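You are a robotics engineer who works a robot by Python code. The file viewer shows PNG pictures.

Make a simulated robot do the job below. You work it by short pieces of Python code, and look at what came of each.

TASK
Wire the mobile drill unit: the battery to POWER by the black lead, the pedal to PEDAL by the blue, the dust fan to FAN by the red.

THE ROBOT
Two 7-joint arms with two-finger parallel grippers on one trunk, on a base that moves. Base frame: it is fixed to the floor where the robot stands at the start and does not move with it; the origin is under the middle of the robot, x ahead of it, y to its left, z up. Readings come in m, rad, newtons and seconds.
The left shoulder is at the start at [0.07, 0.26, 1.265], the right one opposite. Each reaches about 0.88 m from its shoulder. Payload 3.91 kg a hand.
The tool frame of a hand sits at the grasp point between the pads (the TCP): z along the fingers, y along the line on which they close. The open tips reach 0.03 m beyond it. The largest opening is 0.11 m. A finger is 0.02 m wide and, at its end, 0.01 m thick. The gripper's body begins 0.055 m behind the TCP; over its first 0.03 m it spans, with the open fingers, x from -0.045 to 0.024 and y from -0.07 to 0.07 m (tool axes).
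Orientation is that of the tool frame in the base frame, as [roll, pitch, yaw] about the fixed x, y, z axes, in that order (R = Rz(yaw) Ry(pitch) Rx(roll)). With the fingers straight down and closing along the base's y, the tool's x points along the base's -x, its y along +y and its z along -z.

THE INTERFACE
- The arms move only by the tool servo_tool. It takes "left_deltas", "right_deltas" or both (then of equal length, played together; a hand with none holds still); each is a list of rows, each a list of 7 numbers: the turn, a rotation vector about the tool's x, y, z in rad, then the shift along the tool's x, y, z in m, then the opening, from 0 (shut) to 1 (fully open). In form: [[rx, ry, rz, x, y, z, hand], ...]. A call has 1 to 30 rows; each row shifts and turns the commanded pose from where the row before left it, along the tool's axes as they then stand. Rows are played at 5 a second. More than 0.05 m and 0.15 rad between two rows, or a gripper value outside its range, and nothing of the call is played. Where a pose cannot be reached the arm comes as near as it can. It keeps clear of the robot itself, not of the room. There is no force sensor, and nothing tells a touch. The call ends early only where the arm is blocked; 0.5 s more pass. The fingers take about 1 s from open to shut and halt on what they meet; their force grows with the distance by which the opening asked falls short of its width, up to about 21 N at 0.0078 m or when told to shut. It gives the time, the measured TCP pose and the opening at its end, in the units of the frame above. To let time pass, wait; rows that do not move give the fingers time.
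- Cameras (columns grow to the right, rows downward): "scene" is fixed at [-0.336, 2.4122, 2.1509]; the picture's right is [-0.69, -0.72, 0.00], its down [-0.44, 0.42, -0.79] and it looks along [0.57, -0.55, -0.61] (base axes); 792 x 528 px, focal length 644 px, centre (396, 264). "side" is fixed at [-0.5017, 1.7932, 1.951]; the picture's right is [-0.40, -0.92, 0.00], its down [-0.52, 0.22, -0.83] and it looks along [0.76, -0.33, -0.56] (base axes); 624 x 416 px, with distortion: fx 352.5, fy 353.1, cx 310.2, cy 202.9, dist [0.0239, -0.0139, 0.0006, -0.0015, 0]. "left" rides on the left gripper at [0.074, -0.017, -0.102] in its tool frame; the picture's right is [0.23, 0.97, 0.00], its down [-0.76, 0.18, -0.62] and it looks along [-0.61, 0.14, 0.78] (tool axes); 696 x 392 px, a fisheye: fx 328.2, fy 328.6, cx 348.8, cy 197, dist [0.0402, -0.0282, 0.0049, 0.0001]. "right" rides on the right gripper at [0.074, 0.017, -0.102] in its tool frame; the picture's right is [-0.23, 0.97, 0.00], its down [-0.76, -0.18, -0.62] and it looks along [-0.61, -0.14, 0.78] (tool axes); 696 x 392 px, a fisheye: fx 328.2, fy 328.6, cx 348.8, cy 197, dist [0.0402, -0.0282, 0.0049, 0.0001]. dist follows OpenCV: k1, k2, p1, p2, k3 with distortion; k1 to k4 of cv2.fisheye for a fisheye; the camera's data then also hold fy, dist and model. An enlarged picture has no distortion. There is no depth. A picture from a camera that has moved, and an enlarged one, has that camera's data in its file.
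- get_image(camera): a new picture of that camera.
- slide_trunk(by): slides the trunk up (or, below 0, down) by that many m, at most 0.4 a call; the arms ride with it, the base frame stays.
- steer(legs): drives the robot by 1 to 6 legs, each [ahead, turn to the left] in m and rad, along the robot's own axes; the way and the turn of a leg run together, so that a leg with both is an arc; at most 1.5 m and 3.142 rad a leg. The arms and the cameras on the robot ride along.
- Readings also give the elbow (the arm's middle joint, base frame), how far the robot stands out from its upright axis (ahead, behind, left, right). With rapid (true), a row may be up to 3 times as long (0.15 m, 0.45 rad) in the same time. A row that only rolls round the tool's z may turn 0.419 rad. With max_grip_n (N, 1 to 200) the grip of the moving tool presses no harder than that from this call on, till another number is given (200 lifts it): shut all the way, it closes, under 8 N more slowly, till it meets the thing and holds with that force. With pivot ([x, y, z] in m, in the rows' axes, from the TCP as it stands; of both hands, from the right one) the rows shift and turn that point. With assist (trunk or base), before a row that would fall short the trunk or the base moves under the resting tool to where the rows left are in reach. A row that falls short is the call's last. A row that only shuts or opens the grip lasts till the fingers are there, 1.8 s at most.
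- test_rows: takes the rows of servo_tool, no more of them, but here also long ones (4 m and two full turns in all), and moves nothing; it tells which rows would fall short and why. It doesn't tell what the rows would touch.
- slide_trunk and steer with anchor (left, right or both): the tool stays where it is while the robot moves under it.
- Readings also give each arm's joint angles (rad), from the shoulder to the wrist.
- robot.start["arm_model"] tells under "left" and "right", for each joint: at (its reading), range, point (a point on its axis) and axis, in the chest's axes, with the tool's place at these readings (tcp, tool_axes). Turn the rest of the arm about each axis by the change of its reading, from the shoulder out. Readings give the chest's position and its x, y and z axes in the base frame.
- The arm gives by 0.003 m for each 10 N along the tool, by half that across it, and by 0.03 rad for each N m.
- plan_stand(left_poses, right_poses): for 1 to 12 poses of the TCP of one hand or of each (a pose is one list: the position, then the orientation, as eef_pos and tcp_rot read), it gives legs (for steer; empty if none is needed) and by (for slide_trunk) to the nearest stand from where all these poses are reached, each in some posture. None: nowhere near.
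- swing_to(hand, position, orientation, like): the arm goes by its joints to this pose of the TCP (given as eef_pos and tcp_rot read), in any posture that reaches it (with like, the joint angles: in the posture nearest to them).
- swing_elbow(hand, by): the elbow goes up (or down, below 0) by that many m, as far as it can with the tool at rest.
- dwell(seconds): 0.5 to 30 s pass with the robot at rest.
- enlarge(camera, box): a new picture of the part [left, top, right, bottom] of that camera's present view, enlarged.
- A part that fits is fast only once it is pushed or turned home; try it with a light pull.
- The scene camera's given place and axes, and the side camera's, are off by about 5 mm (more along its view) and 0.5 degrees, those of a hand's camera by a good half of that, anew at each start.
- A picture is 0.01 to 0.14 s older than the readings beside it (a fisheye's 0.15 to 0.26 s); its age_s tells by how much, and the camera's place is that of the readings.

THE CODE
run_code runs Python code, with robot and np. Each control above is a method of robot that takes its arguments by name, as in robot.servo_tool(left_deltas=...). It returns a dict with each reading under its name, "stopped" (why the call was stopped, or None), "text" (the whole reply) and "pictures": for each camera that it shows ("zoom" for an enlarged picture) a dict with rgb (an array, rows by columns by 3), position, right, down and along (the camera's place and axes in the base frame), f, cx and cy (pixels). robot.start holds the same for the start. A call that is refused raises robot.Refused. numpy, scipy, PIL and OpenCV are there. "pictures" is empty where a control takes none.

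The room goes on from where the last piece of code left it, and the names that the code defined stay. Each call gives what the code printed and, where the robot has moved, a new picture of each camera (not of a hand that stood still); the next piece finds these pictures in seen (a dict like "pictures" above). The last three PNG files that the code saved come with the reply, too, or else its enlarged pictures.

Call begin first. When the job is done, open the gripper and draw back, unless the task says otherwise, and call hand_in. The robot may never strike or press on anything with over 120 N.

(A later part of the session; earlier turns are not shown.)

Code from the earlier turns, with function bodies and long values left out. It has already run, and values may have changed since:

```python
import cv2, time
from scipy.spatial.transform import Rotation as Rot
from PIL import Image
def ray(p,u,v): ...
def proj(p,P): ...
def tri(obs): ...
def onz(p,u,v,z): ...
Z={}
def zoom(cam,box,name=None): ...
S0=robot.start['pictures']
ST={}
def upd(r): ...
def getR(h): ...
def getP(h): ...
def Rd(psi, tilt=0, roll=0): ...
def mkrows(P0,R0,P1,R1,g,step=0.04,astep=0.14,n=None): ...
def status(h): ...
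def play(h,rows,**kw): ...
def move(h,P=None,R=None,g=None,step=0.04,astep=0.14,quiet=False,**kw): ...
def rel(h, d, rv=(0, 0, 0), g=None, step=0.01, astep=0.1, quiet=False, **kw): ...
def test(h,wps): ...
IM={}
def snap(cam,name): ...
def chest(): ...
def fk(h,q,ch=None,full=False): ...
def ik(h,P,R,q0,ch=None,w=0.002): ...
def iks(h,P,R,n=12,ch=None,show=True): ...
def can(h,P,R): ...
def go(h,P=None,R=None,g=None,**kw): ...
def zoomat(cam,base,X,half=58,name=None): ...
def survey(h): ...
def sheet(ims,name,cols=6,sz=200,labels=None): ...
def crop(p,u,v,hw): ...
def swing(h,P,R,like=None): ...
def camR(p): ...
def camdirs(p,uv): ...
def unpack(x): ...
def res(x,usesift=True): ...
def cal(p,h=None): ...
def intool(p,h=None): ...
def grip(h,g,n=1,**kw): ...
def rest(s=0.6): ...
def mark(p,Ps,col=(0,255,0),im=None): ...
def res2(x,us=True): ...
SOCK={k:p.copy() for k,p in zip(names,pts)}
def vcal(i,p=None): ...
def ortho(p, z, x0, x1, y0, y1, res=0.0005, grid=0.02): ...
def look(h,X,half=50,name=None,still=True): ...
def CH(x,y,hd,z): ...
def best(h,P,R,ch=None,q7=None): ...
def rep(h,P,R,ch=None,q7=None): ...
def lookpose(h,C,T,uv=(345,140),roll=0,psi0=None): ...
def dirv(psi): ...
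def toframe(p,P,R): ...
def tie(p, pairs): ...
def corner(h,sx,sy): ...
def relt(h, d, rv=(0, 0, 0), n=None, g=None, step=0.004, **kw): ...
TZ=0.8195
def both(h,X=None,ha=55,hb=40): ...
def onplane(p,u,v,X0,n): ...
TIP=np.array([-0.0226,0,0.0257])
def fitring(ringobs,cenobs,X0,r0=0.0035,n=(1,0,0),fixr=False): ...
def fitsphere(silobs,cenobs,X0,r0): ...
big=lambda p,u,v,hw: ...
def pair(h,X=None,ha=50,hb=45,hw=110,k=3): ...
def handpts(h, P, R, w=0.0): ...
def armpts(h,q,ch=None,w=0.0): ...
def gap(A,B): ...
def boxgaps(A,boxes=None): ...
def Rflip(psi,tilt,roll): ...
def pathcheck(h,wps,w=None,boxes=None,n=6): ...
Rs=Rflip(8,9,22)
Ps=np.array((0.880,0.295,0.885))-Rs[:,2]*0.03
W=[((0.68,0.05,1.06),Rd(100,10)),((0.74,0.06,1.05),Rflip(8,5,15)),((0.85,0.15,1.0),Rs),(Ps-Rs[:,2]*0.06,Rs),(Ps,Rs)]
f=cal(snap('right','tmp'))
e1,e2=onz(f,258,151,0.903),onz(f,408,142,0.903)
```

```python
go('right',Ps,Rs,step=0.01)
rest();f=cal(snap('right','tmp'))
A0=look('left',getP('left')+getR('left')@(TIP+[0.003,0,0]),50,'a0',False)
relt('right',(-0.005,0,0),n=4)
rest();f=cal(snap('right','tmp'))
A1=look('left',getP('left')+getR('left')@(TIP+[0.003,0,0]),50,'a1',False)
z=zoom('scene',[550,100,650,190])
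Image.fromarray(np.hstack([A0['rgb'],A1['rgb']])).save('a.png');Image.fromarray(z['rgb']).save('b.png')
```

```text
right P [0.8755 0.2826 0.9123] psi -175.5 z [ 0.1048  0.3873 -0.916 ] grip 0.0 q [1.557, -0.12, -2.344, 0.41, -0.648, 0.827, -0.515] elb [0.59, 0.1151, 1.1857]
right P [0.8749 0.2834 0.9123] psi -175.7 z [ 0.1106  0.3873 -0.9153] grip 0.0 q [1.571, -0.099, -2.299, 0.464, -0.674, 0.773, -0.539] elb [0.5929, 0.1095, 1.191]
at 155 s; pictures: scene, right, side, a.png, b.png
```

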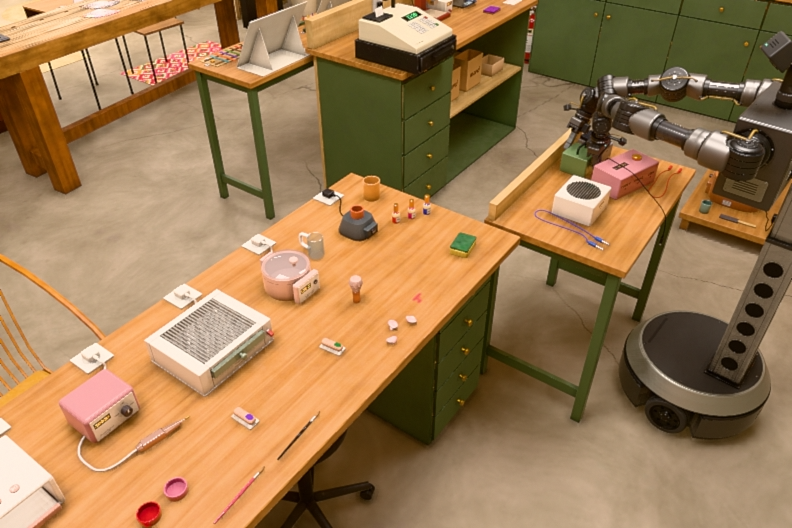

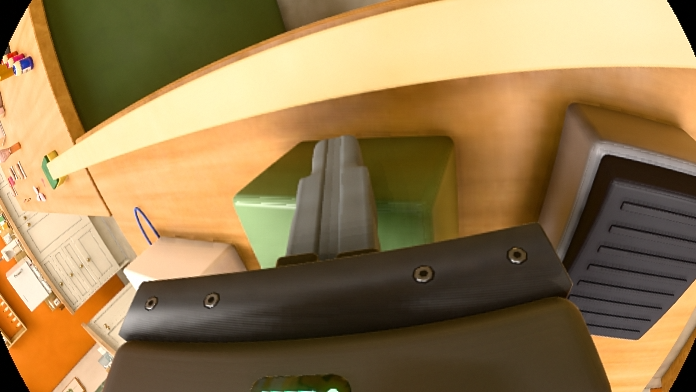

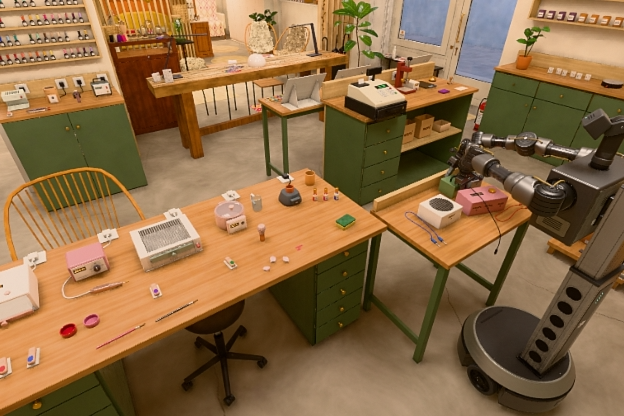

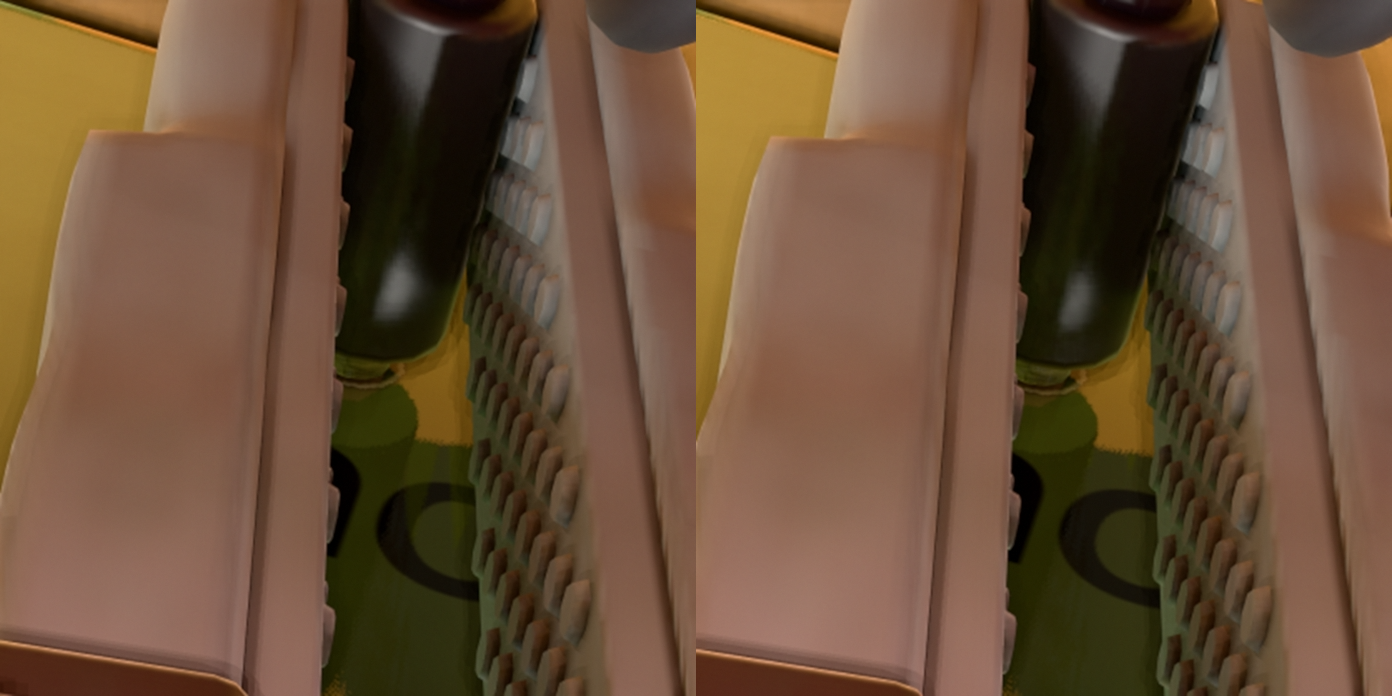

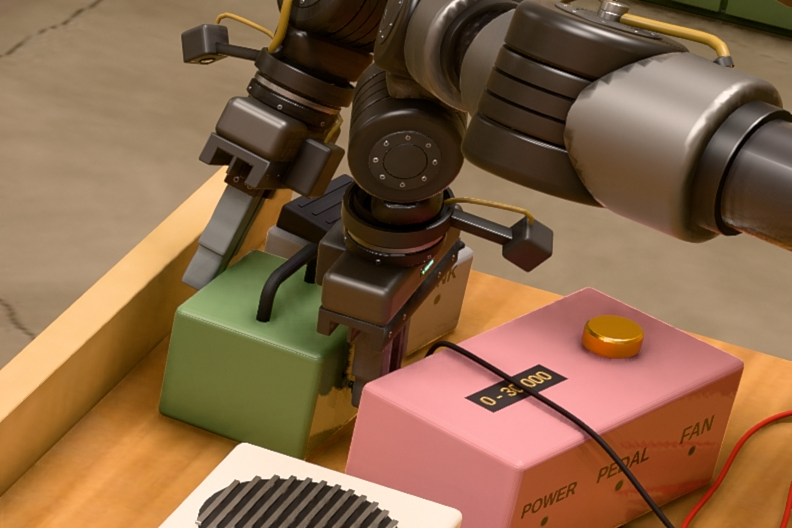

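```python
def own(h,X=None,hw=130,k=2):
    X=TIP+[0.005,0,0] if X is None else np.array(X)
    rest(0.5);p=intool(S0[h],h);z=intool(zoomat(h,p,X,50),h);u,v=proj(z,X)[0]
    return cv2.resize(crop(z,u,v,hw),None,fx=k,fy=k,interpolation=cv2.INTER_CUBIC)
ims=[]
for d in (0.003,0.002,0.002):
    relt('left',(-d,0,0),n=3);ims.append(own('left'));status('right')
sheet(ims,'a.png',cols=3,sz=460)
```

```text
left P [0.7345 0.2935 0.8856] psi 7.6 z [ 0.0121 -0.1945 -0.9808] grip 0.0105 q [1.578, -0.119, -1.927, 0.937, -1.105, 0.309, 2.731] elb [0.5474, 0.4947, 1.2034]
right P [0.8747 0.283  0.9123] psi -175.7 z [ 0.1106  0.3873 -0.9153] grip 0.0 q [1.571, -0.098, -2.299, 0.464, -0.674, 0.771, -0.541] elb [0.5929, 0.1095, 1.191]
left P [0.7373 0.2926 0.885 ] psi 7.7 z [ 0.0136 -0.1953 -0.9807] grip 0.0105 q [1.578, -0.127, -1.936, 0.913, -1.103, 0.319, 2.721] elb [0.5502, 0.4914, 1.2025]
right P [0.8747 0.283  0.9123] psi -175.7 z [ 0.1106  0.3873 -0.9153] grip 0.0 q [1.571, -0.098, -2.299, 0.464, -0.674, 0.771, -0.541] elb [0.5929, 0.1095, 1.191]
left P [0.7374 0.2927 0.8851] psi 7.6 z [ 0.0089 -0.1929 -0.9812] grip 0.0105 q [1.578, -0.133, -1.939, 0.901, -1.107, 0.332, 2.714] elb [0.5489, 0.4872, 1.2058]
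right P [0.8747 0.283  0.9123] psi -175.6 z [ 0.1126  0.3868 -0.9152] grip 0.0 q [1.571, -0.098, -2.299, 0.463, -0.672, 0.773, -0.541] elb [0.5929, 0.1095, 1.191]
at 159 s; pictures: scene, left, side, a.png
```

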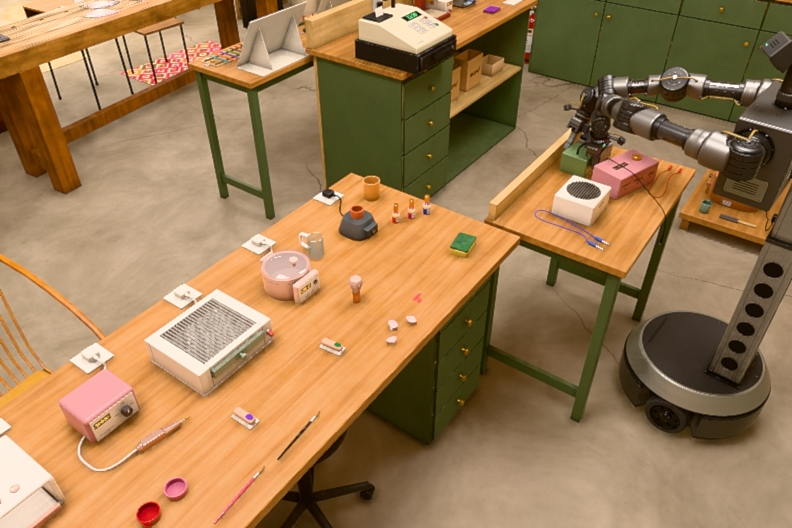

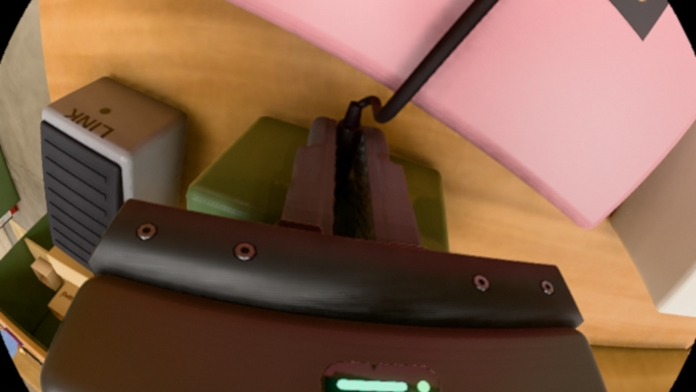

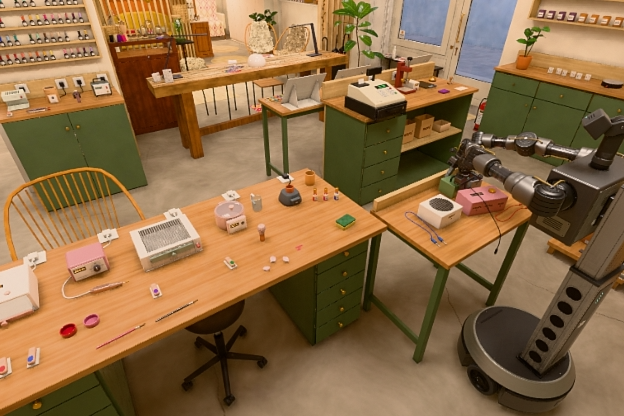

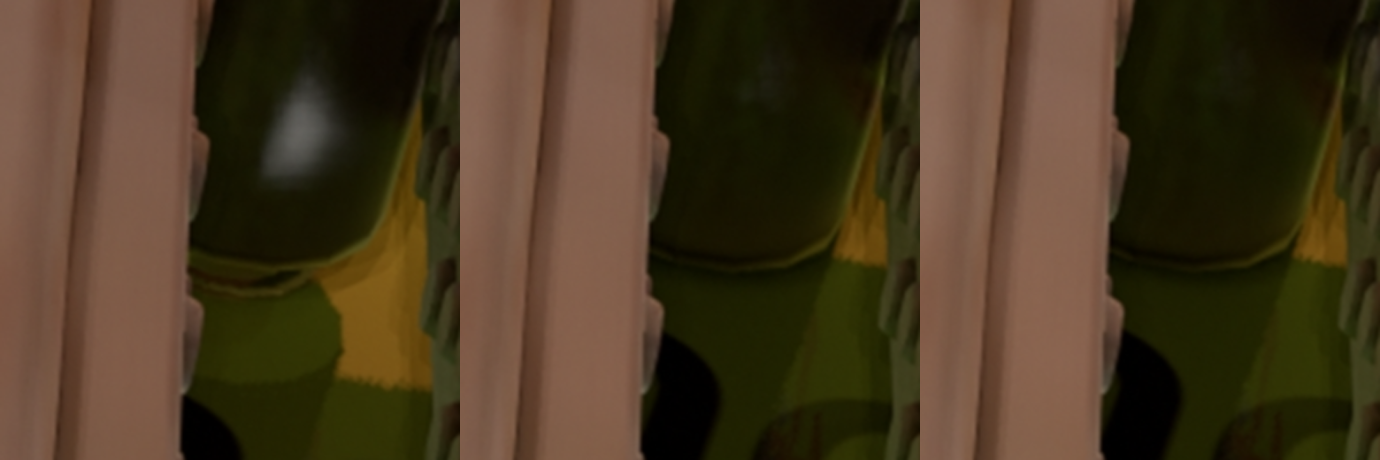

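```python
ims=[]
for d in (0.003,0.0015,0.0015):
    relt('left',(d,0,0),n=3);ims.append(own('left'))
sheet(ims,'a.png',cols=3,sz=460)
```

```text
left P [0.7373 0.2926 0.885 ] psi 7.8 z [ 0.0173 -0.1918 -0.9813] grip 0.0105 q [1.578, -0.126, -1.932, 0.916, -1.103, 0.314, 2.721] elb [0.5474, 0.4914, 1.2045]
left P [0.7371 0.2927 0.8849] psi 7.7 z [ 0.0222 -0.1931 -0.9809] grip 0.0105 q [1.578, -0.12, -1.929, 0.927, -1.103, 0.305, 2.724] elb [0.551, 0.4958, 1.2002]
left P [0.737  0.2939 0.8844] psi 7.8 z [ 0.0246 -0.1948 -0.9805] grip 0.0105 q [1.576, -0.115, -1.923, 0.939, -1.101, 0.295, 2.731] elb [0.5511, 0.4935, 1.2039]
at 163 s; pictures: scene, side, a.png
```

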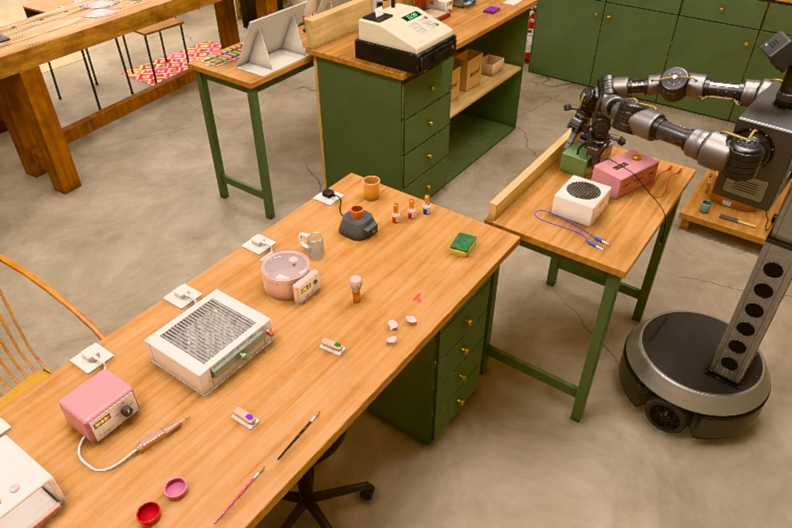

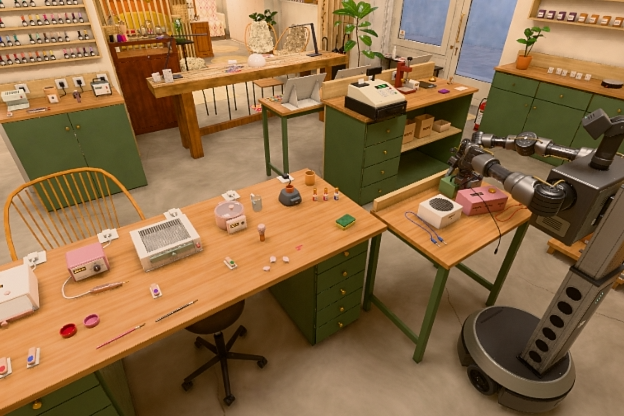

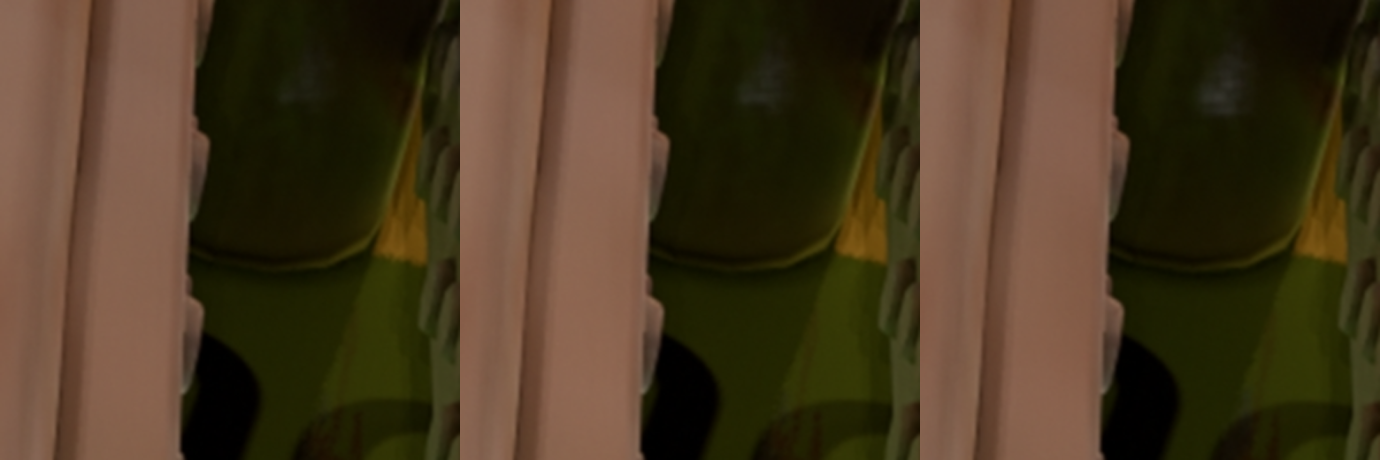

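```python
ims=[]
relt('right',(0.005,0,0),n=3)
relt('left',(0.002,0,0),n=3);ims.append(own('left'))
relt('left',(-0.002,0,0),n=3);ims.append(own('left'))
sheet(ims,'a.png',cols=2,sz=460)
go('right',getP('right')-Rs[:,2]*0.06,Rs,step=0.015)
go('right',*W[2],step=0.025);go('right',*W[1],step=0.03)
```

```text
right P [0.8779 0.2845 0.9115] psi -175.8 z [ 0.107   0.3849 -0.9167] grip 0.0 q [1.557, -0.124, -2.346, 0.405, -0.648, 0.829, -0.515] elb [0.5936, 0.1176, 1.1812]
left P [0.7364 0.2951 0.8853] psi 8.0 z [ 0.0288 -0.1912 -0.9811] grip 0.0105 q [1.576, -0.11, -1.916, 0.956, -1.101, 0.279, 2.742] elb [0.5511, 0.4978, 1.2056]
left P [0.7364 0.2951 0.8853] psi 7.7 z [ 0.0282 -0.1933 -0.9807] grip 0.0105 q [1.576, -0.115, -1.92, 0.944, -1.103, 0.288, 2.735] elb [0.5514, 0.4934, 1.2035]
right P [0.8701 0.2617 0.9673] psi -175.4 z [ 0.1042  0.3866 -0.9163] grip 0.0 q [1.7, 0.009, -2.197, 0.661, -0.778, 0.712, -0.579] elb [0.5993, 0.0703, 1.2434]
right P [0.851  0.149  0.9986] psi -175.5 z [ 0.1061  0.3885 -0.9153] grip 0.0 q [1.815, 0.34, -2.112, 1.052, -0.841, 0.581, -0.649] elb [0.597, -0.0537, 1.2851]
right P [0.7392 0.0602 1.0511] psi -173.2 z [ 0.0487  0.2691 -0.9619] grip 0.0 q [2.068, 0.637, -2.138, 1.63, -1.0, 0.457, -0.539] elb [0.538, -0.1615, 1.3507]
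at 171 s; pictures: scene, right, side, a.png
```

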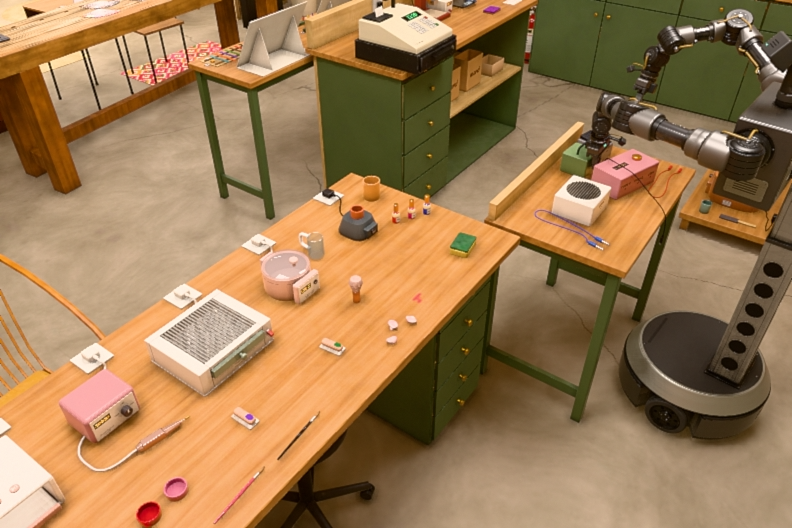

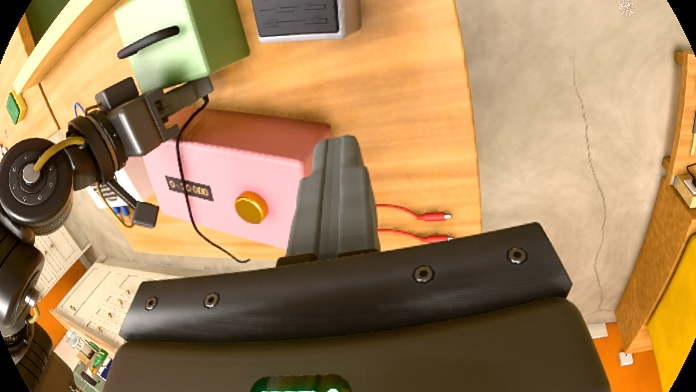

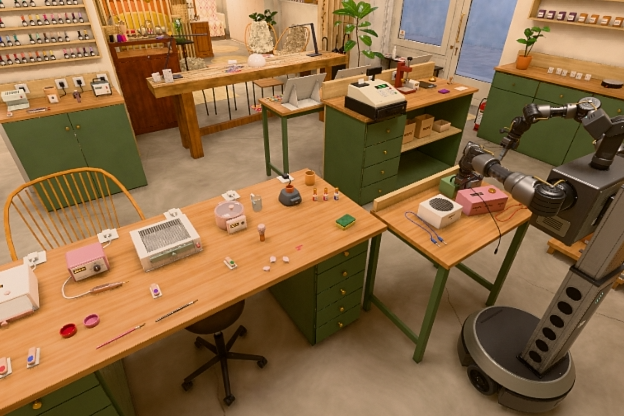

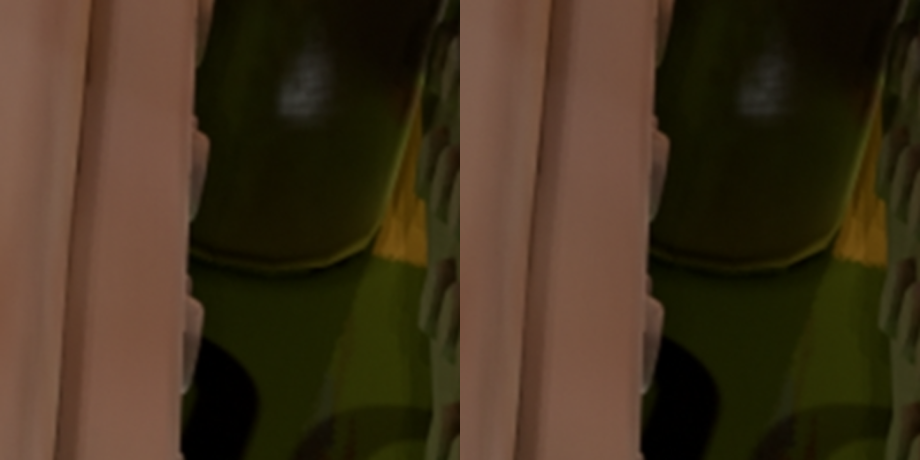

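```python
ims=[]
relt('left',(-0.003,0,0),n=3);ims.append(own('left'))
relt('left',(0.0022,0,0),n=3);ims.append(own('left'))
grip('left',0.22,4);ims.append(own('left'))
sheet(ims,'a.png',cols=3,sz=460)
relt('left',(0.001,0,-0.03),step=0.005)
go('left',(0.72,0.32,0.99),Rd(0,0,-5),step=0.015)
grip('right',1.0,2)
P,R,a=lookpose('right',(0.70,0.03,1.06),SOCK['OUT']);go('right',(0.68,0.06,1.06),Rd(100,10));go('right',P,R)
z=look('right',SOCK['OUT'],40);Image.fromarray(z['rgb']).save('b.png')
```

```text
left P [0.7369 0.2941 0.8832] psi 7.9 z [ 0.022  -0.1932 -0.9809] grip 0.0105 q [1.574, -0.124, -1.929, 0.918, -1.105, 0.307, 2.721] elb [0.5474, 0.4904, 1.2014]
left P [0.7369 0.2941 0.8832] psi 7.9 z [ 0.0239 -0.1929 -0.9809] grip 0.0105 q [1.574, -0.12, -1.925, 0.929, -1.103, 0.298, 2.726] elb [0.5511, 0.4912, 1.2024]
left P [0.7369 0.3005 0.9134] psi 7.9 z [ 0.0239 -0.1929 -0.9809] grip 0.0237 q [1.621, -0.087, -1.883, 0.988, -1.148, 0.298, 2.742] elb [0.5533, 0.5057, 1.2198]
left P [0.7184 0.319  0.9894] psi -0.0 z [ 0.0039 -0.0835 -0.9965] grip 0.0237 q [1.798, -0.079, -1.892, 1.103, -1.286, 0.389, 2.676] elb [0.5433, 0.5081, 1.2853]
right P [0.6807 0.0591 1.061 ] psi 99.6 z [-0.0283  0.1708 -0.9849] grip 0.1096 q [2.058, 0.667, -1.981, 1.794, -1.229, 0.431, 1.082] elb [0.5349, -0.1696, 1.3469]
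right P [0.7254 0.1484 0.9964] psi 87.9 z [ 0.0085  0.4177 -0.9085] grip 0.1096 q [1.791, 0.599, -1.862, 1.634, -0.977, 0.328, 1.269] elb [0.5681, -0.1453, 1.2748]
at 184 s; pictures: scene, right, left, side, a.png, b.png
```

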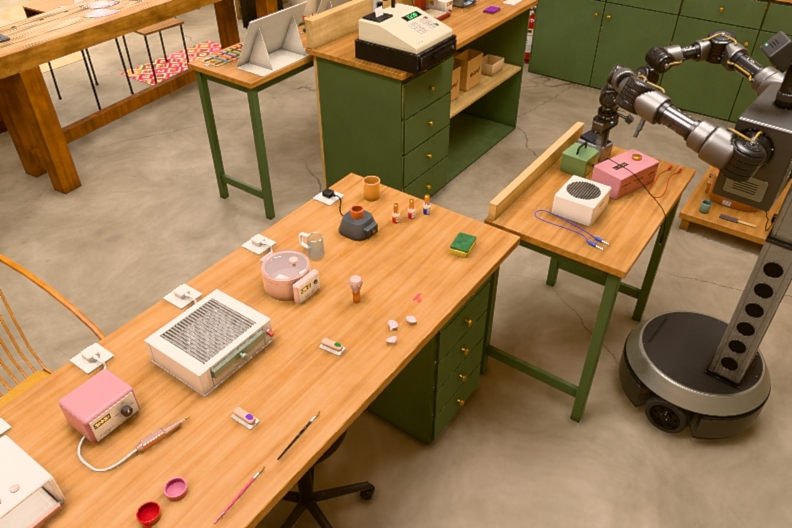

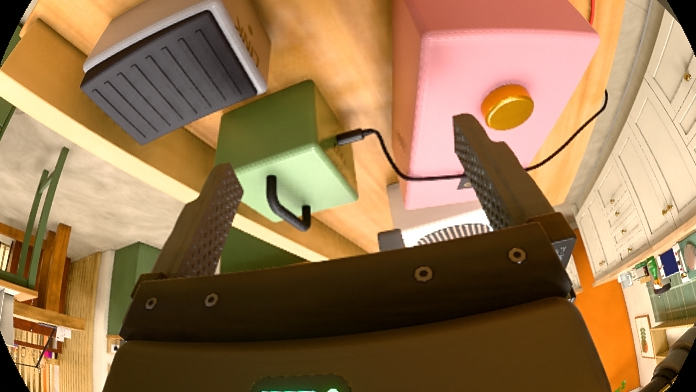

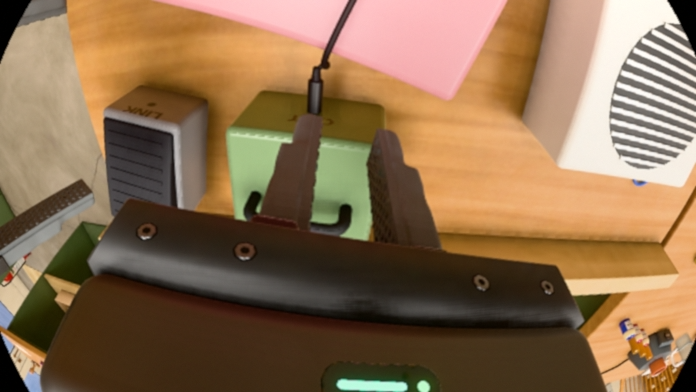

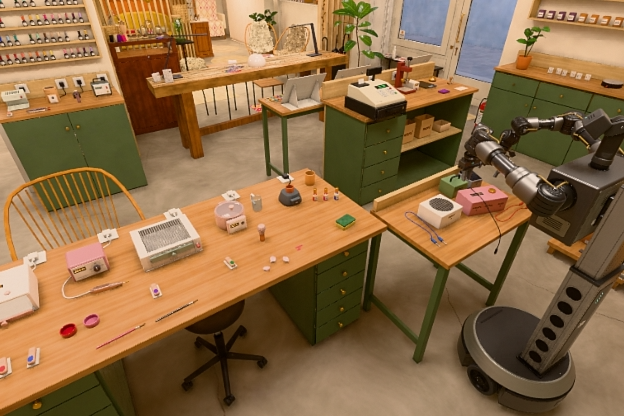

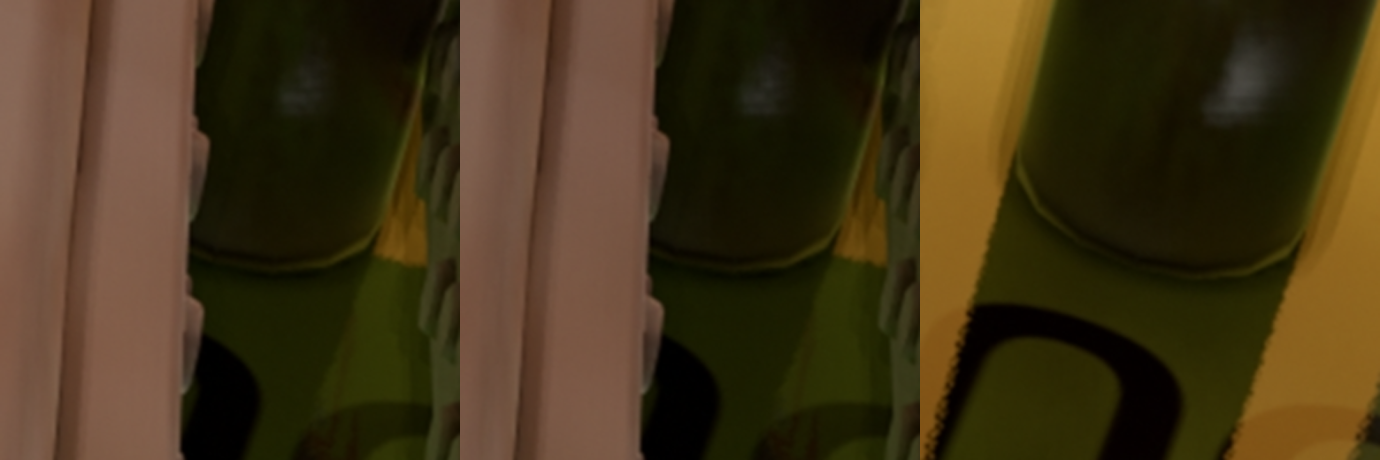

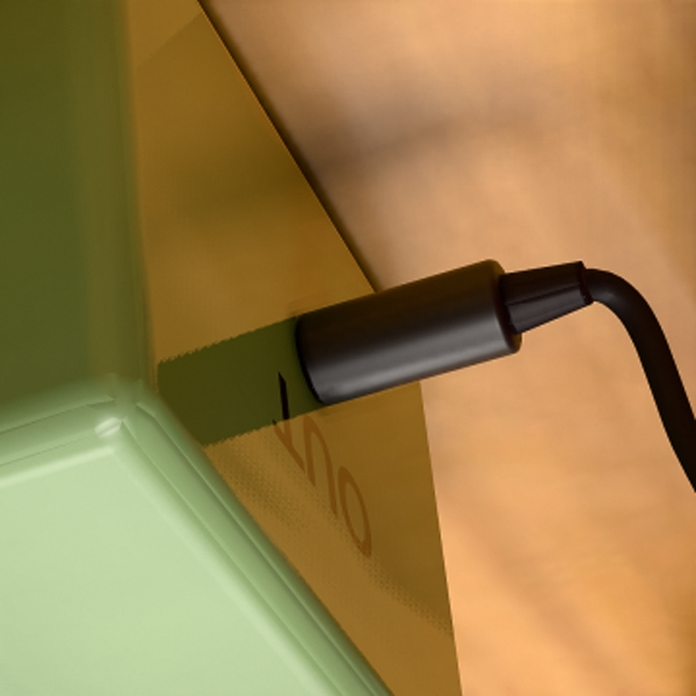

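```python
upd(robot.slide_trunk(by=0.05))
r=upd(robot.steer(legs=[[-0.10,0]]));print(r['stopped'],ST['robot x, y, heading'],chest()[0])
go('left',(0.52,0.42,1.04),Rd(-90))
go('left',(0.47,0.33,1.0),Rd(-150),g=0.5)
P,R,a=lookpose('right',(0.44,-0.06,1.02),(0.44,0.28,0.82));print(P,a);go('right',P,R)
rest();c1=cal(snap('left','c1'));c2=cal(snap('right','c2'))
z=zoom('scene',[570,130,720,280])
```

```text
None [0.0323, 0.2501, 0.105] [0.0327 0.2497 1.2599]
left P [0.5177 0.4188 1.0403] psi -89.9 z [-0.0006 -0.002  -1.    ] grip 0.0237 q [1.974, 0.246, -2.042, 1.831, -1.117, 0.284, 1.454] elb [0.4137, 0.6192, 1.3919]
left P [0.4705 0.3322 1.0001] psi -150.4 z [ 0.0007  0.0068 -1.    ] grip 0.0547 q [1.953, 0.014, -2.086, 1.897, -0.983, 0.209, 0.682] elb [0.4278, 0.5339, 1.3863]
[0.4453 0.0661 0.9706] [97.6559 31.2935]
right P [0.4458 0.0662 0.9702] psi 97.7 z [-0.072   0.5151 -0.8541] grip 0.1096 q [1.656, 1.018, -1.939, 2.257, -0.808, 0.068, 1.161] elb [0.382, -0.2834, 1.2628]
at 195 s; pictures: scene, right, left, side, 431_zoom.png
```

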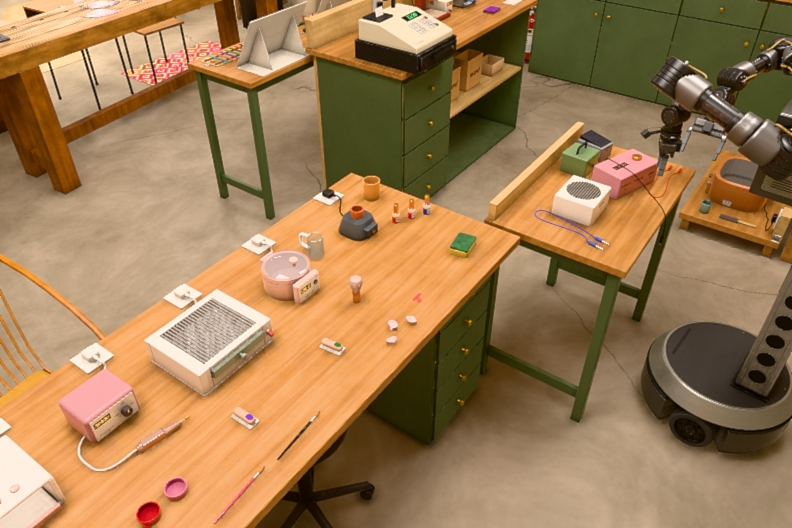

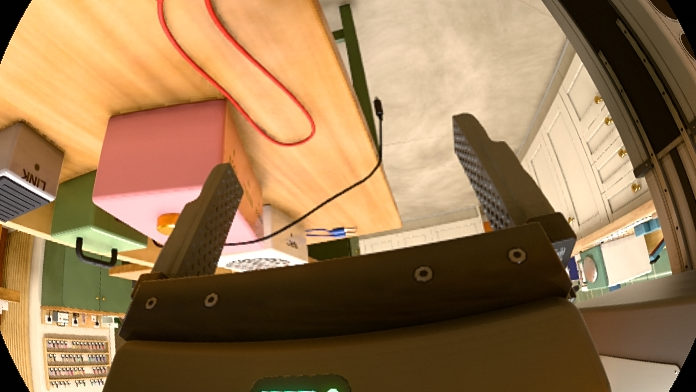

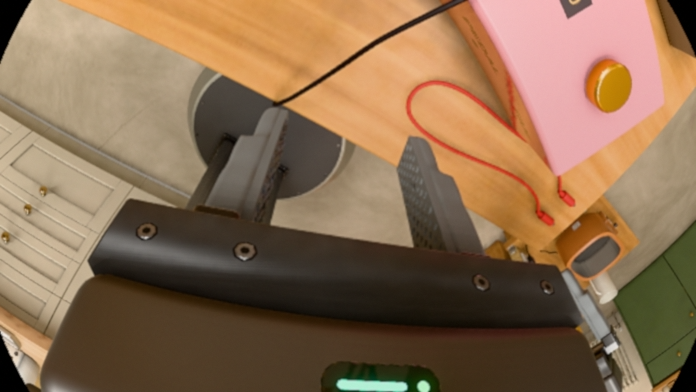

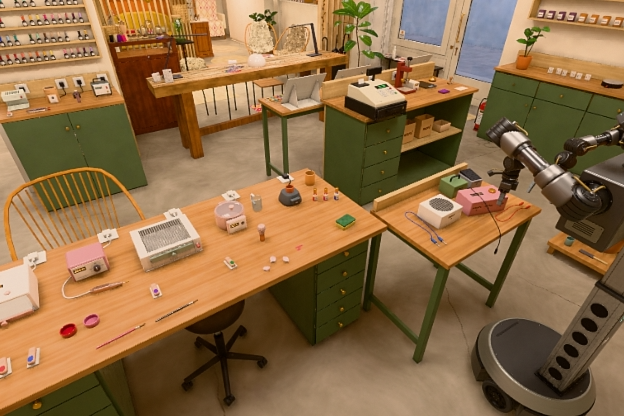

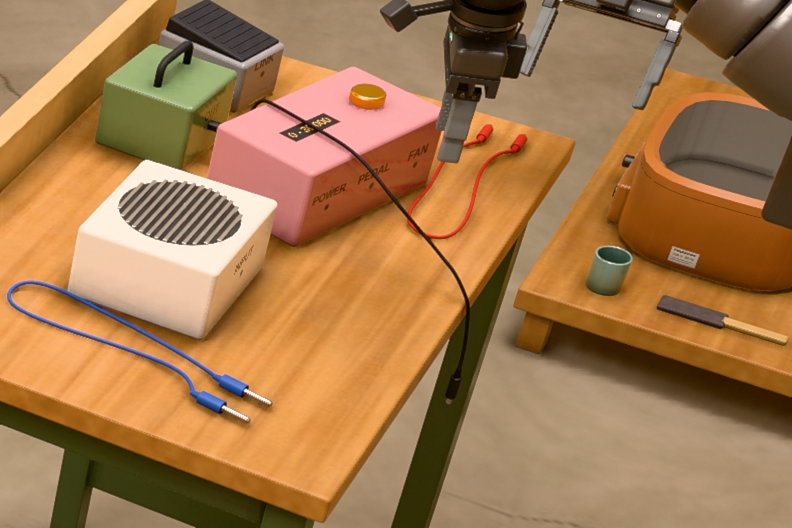

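```python
def curve3d(pa,A,pb,Bc):
    Bc=np.array(Bc,float);Bi=np.vstack([np.linspace(Bc[i],Bc[i+1],30) for i in range(len(Bc)-1)]);out=[]
    for u,v in A:
        c=[tri([(pa,u,v),(pb,*b)]) for b in Bi];X,e=min(c,key=lambda t:sum(t[1]));out.append(X);print((u,v),X,e)
    return np.array(out)
C=curve3d(c1,[(278,104),(300,92),(330,74),(380,40),(440,10)],c2,[(380,150),(378,164),(366,177),(350,186),(320,207),(290,226),(260,240),(230,244)])
zz=cal(zoom('right',[330,70,430,200]),'right')
print(onplane(c2,377,98,C[0],(0,1,0)),onplane(c2,380,120,C[0],(0,1,0)))
```

```text
(278, 104) [0.3934 0.3505 0.8095] [0.0, 0.0]
(300, 92) [0.4322 0.3477 0.8507] [0.0, 0.0]
(330, 74) [0.4646 0.3428 0.8695] [0.0002, 0.0002]
(380, 40) [0.5097 0.3394 0.8945] [0.0001, 0.0001]
(440, 10) [0.5486 0.3319 0.9124] [0.0001, 0.0001]
[0.3814 0.3505 0.7138] [0.3838 0.3505 0.7549]
at 195 s; pictures: 433_zoom.png
```

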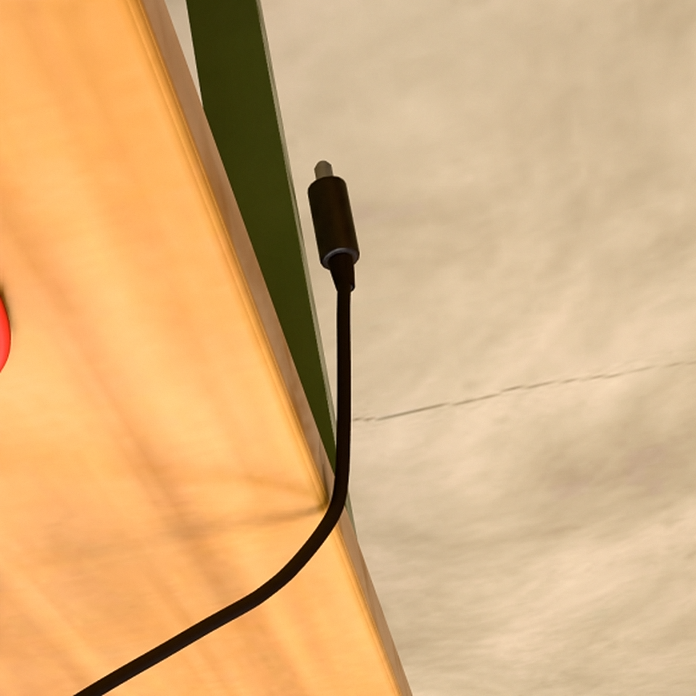

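```python
go('left',(0.412,0.349,0.92),Rd(-185),g=0.3)
go('left',(0.412,0.349,0.857),Rd(-185),step=0.015)
a,b=both('left',getP('left')+getR('left')@[0,0,0.02],70,50)
```

```text
left P [0.4117 0.3496 0.9185] psi 174.8 z [-0.0031 -0.0013 -1.    ] grip 0.0329 q [1.808, -0.007, -2.211, 2.051, -0.892, -0.058, 0.188] elb [0.4431, 0.5281, 1.3338]
left P [0.4132 0.3477 0.8566] psi 175.4 z [ 0.0069 -0.0012 -1.    ] grip 0.0329 q [1.614, -0.005, -2.232, 1.927, -0.93, -0.182, 0.103] elb [0.4537, 0.5284, 1.2671]
at 199 s; pictures: scene, left, side, 440_zoom.png, 442_zoom.png
```

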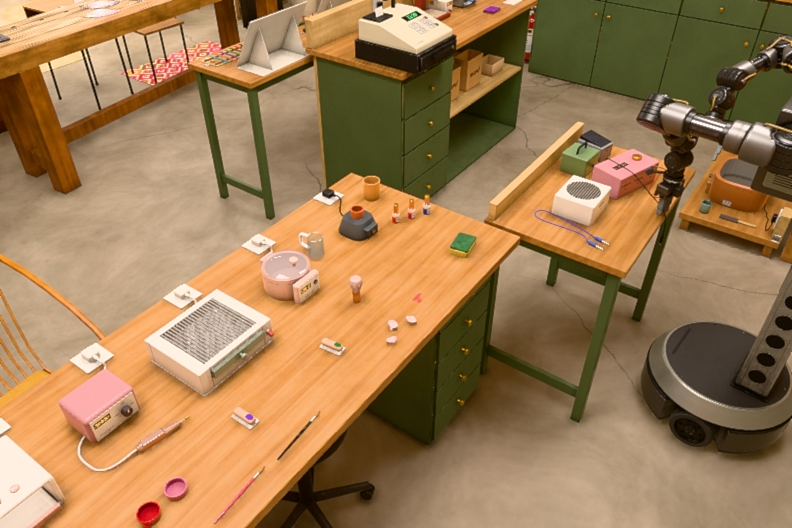

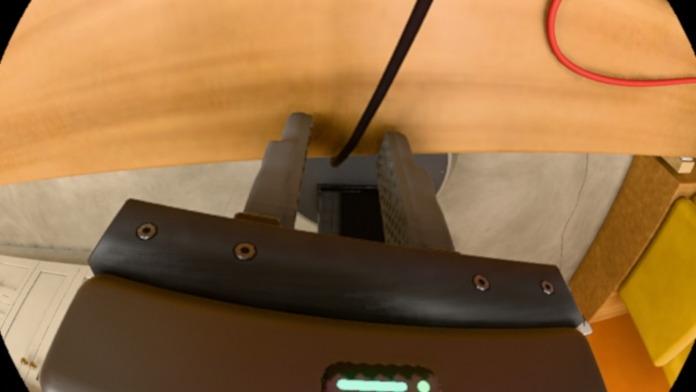

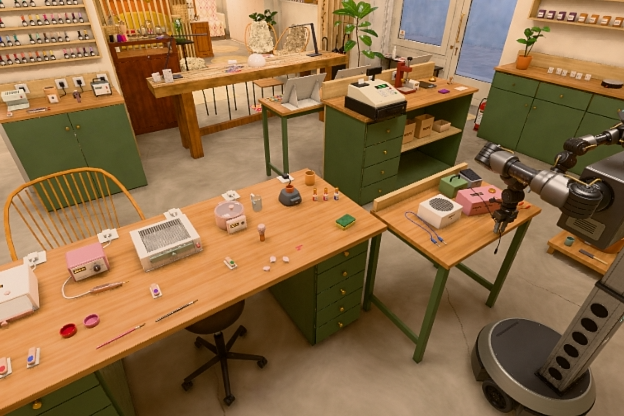

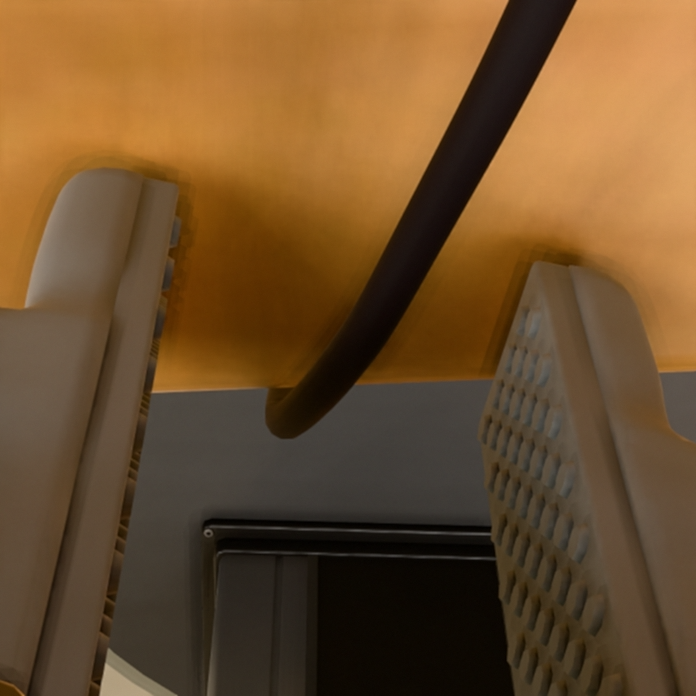

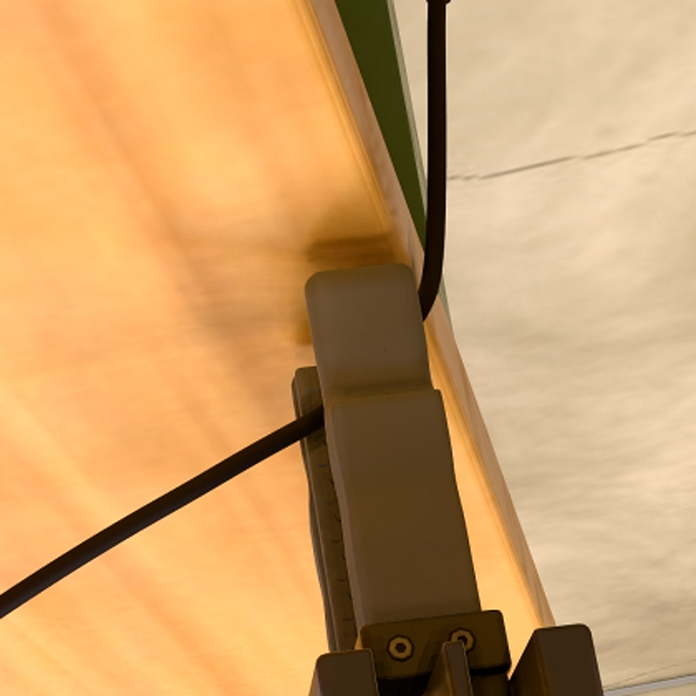

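```python
grip('left',0.0,5);status('left')
go('left',(0.408,0.35,0.93),Rd(-185),step=0.01)
go('left',(0.415,0.355,1.0),Rd(-185),step=0.01)
rest(1);z=look('right',getP('left')+[0,0,-0.09],90)
```

```text
left P [0.4134 0.3477 0.8566] psi 175.4 z [ 0.0069 -0.0012 -1.    ] grip 0.0034 q [1.614, -0.007, -2.232, 1.927, -0.93, -0.182, 0.103] elb [0.4512, 0.5274, 1.2658]
left P [0.4078 0.3492 0.9303] psi 174.9 z [-0.0019  0.0008 -1.    ] grip 0.0034 q [1.768, 0.031, -2.126, 2.07, -0.995, -0.068, 0.195] elb [0.4465, 0.5431, 1.3287]
left P [0.4156 0.3556 1.0021] psi 174.9 z [-0.0039  0.0009 -1.    ] grip 0.0034 q [1.913, 0.089, -2.026, 2.131, -1.037, 0.082, 0.218] elb [0.4327, 0.5618, 1.3825]
at 206 s; pictures: scene, left, side, 452_zoom.png
```

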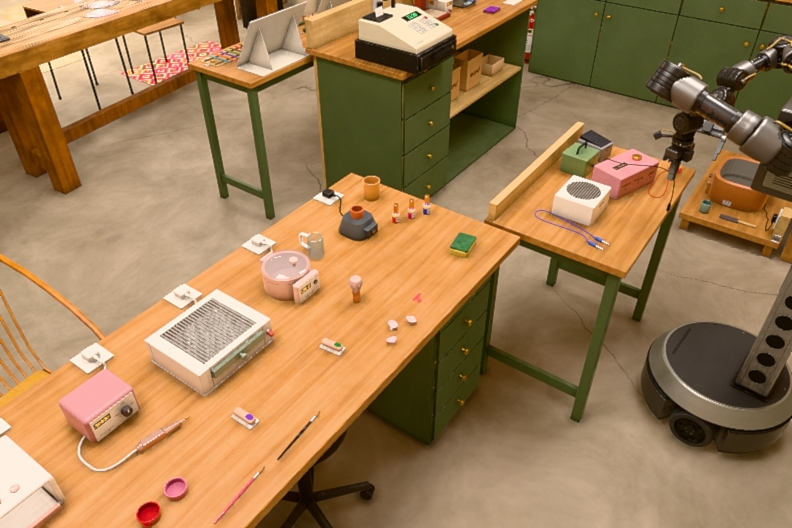

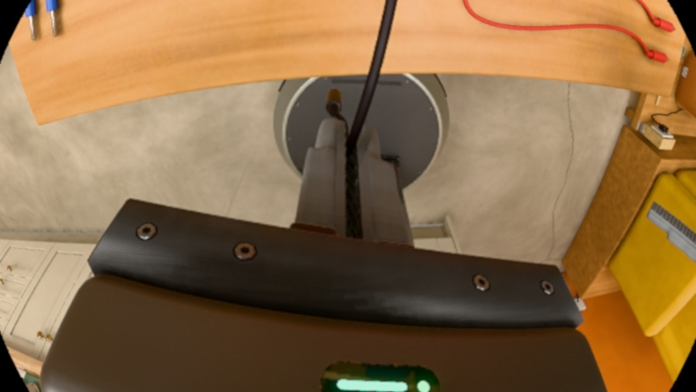

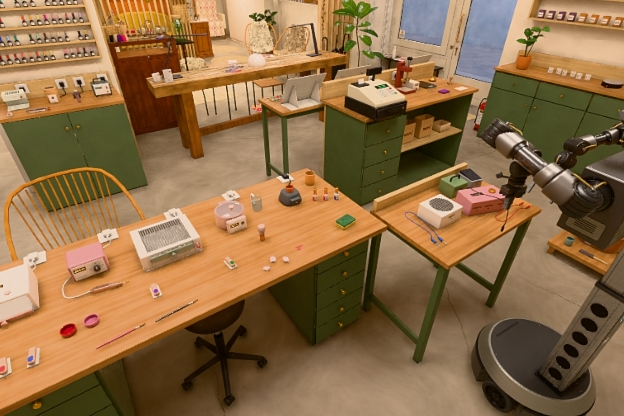

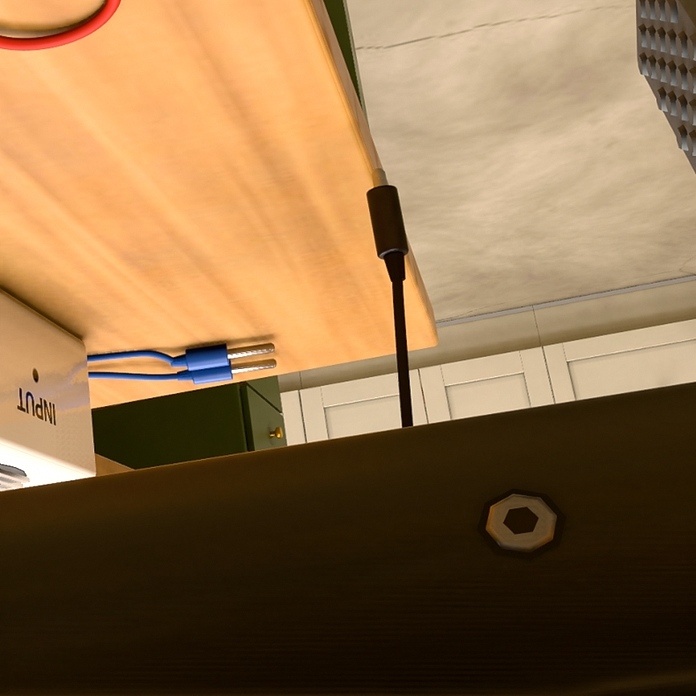

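```python
go('left',(0.48,0.36,1.0),Rd(-95),step=0.01,astep=0.08)
rest(1)
go('left',(0.48,0.365,0.972),Rd(-92),step=0.005)
go('left',(0.48,0.41,0.93),Rd(-92),step=0.005)
go('left',(0.48,0.45,0.885),Rd(-92),step=0.005)
go('left',(0.48,0.465,0.856),Rd(-92),step=0.005)
rest(1);z=zoom('scene',[570,130,720,280]);z=look('right',(0.48,0.37,0.83),70)
```

```text
left P [0.4787 0.3606 0.9991] psi -95.3 z [-0.0005 -0.001  -1.    ] grip 0.0034 q [1.827, 0.131, -1.963, 1.887, -1.154, 0.134, 1.534] elb [0.4364, 0.5764, 1.3552]
left P [0.482  0.3656 0.971 ] psi -92.5 z [-0.0016  0.0001 -1.    ] grip 0.0034 q [1.77, 0.133, -1.988, 1.861, -1.143, 0.082, 1.555] elb [0.4441, 0.577, 1.3324]
left P [0.4776 0.4097 0.9309] psi -92.0 z [-0.0006  0.     -1.    ] grip 0.0034 q [1.712, 0.225, -2.066, 1.885, -1.087, -0.005, 1.484] elb [0.4363, 0.6116, 1.3091]
left P [0.48   0.4501 0.8847] psi -92.0 z [-0.0026  0.0001 -1.    ] grip 0.0034 q [1.628, 0.307, -2.124, 1.841, -1.038, -0.082, 1.354] elb [0.4304, 0.6436, 1.2744]
left P [0.4809 0.4633 0.8572] psi -92.1 z [ 0.0105 -0.0014 -0.9999] grip 0.0034 q [1.58, 0.326, -2.166, 1.805, -0.986, -0.133, 1.297] elb [0.4247, 0.6506, 1.2525]
at 224 s; pictures: scene, left, side, 466_zoom.png, 469_zoom.png
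```

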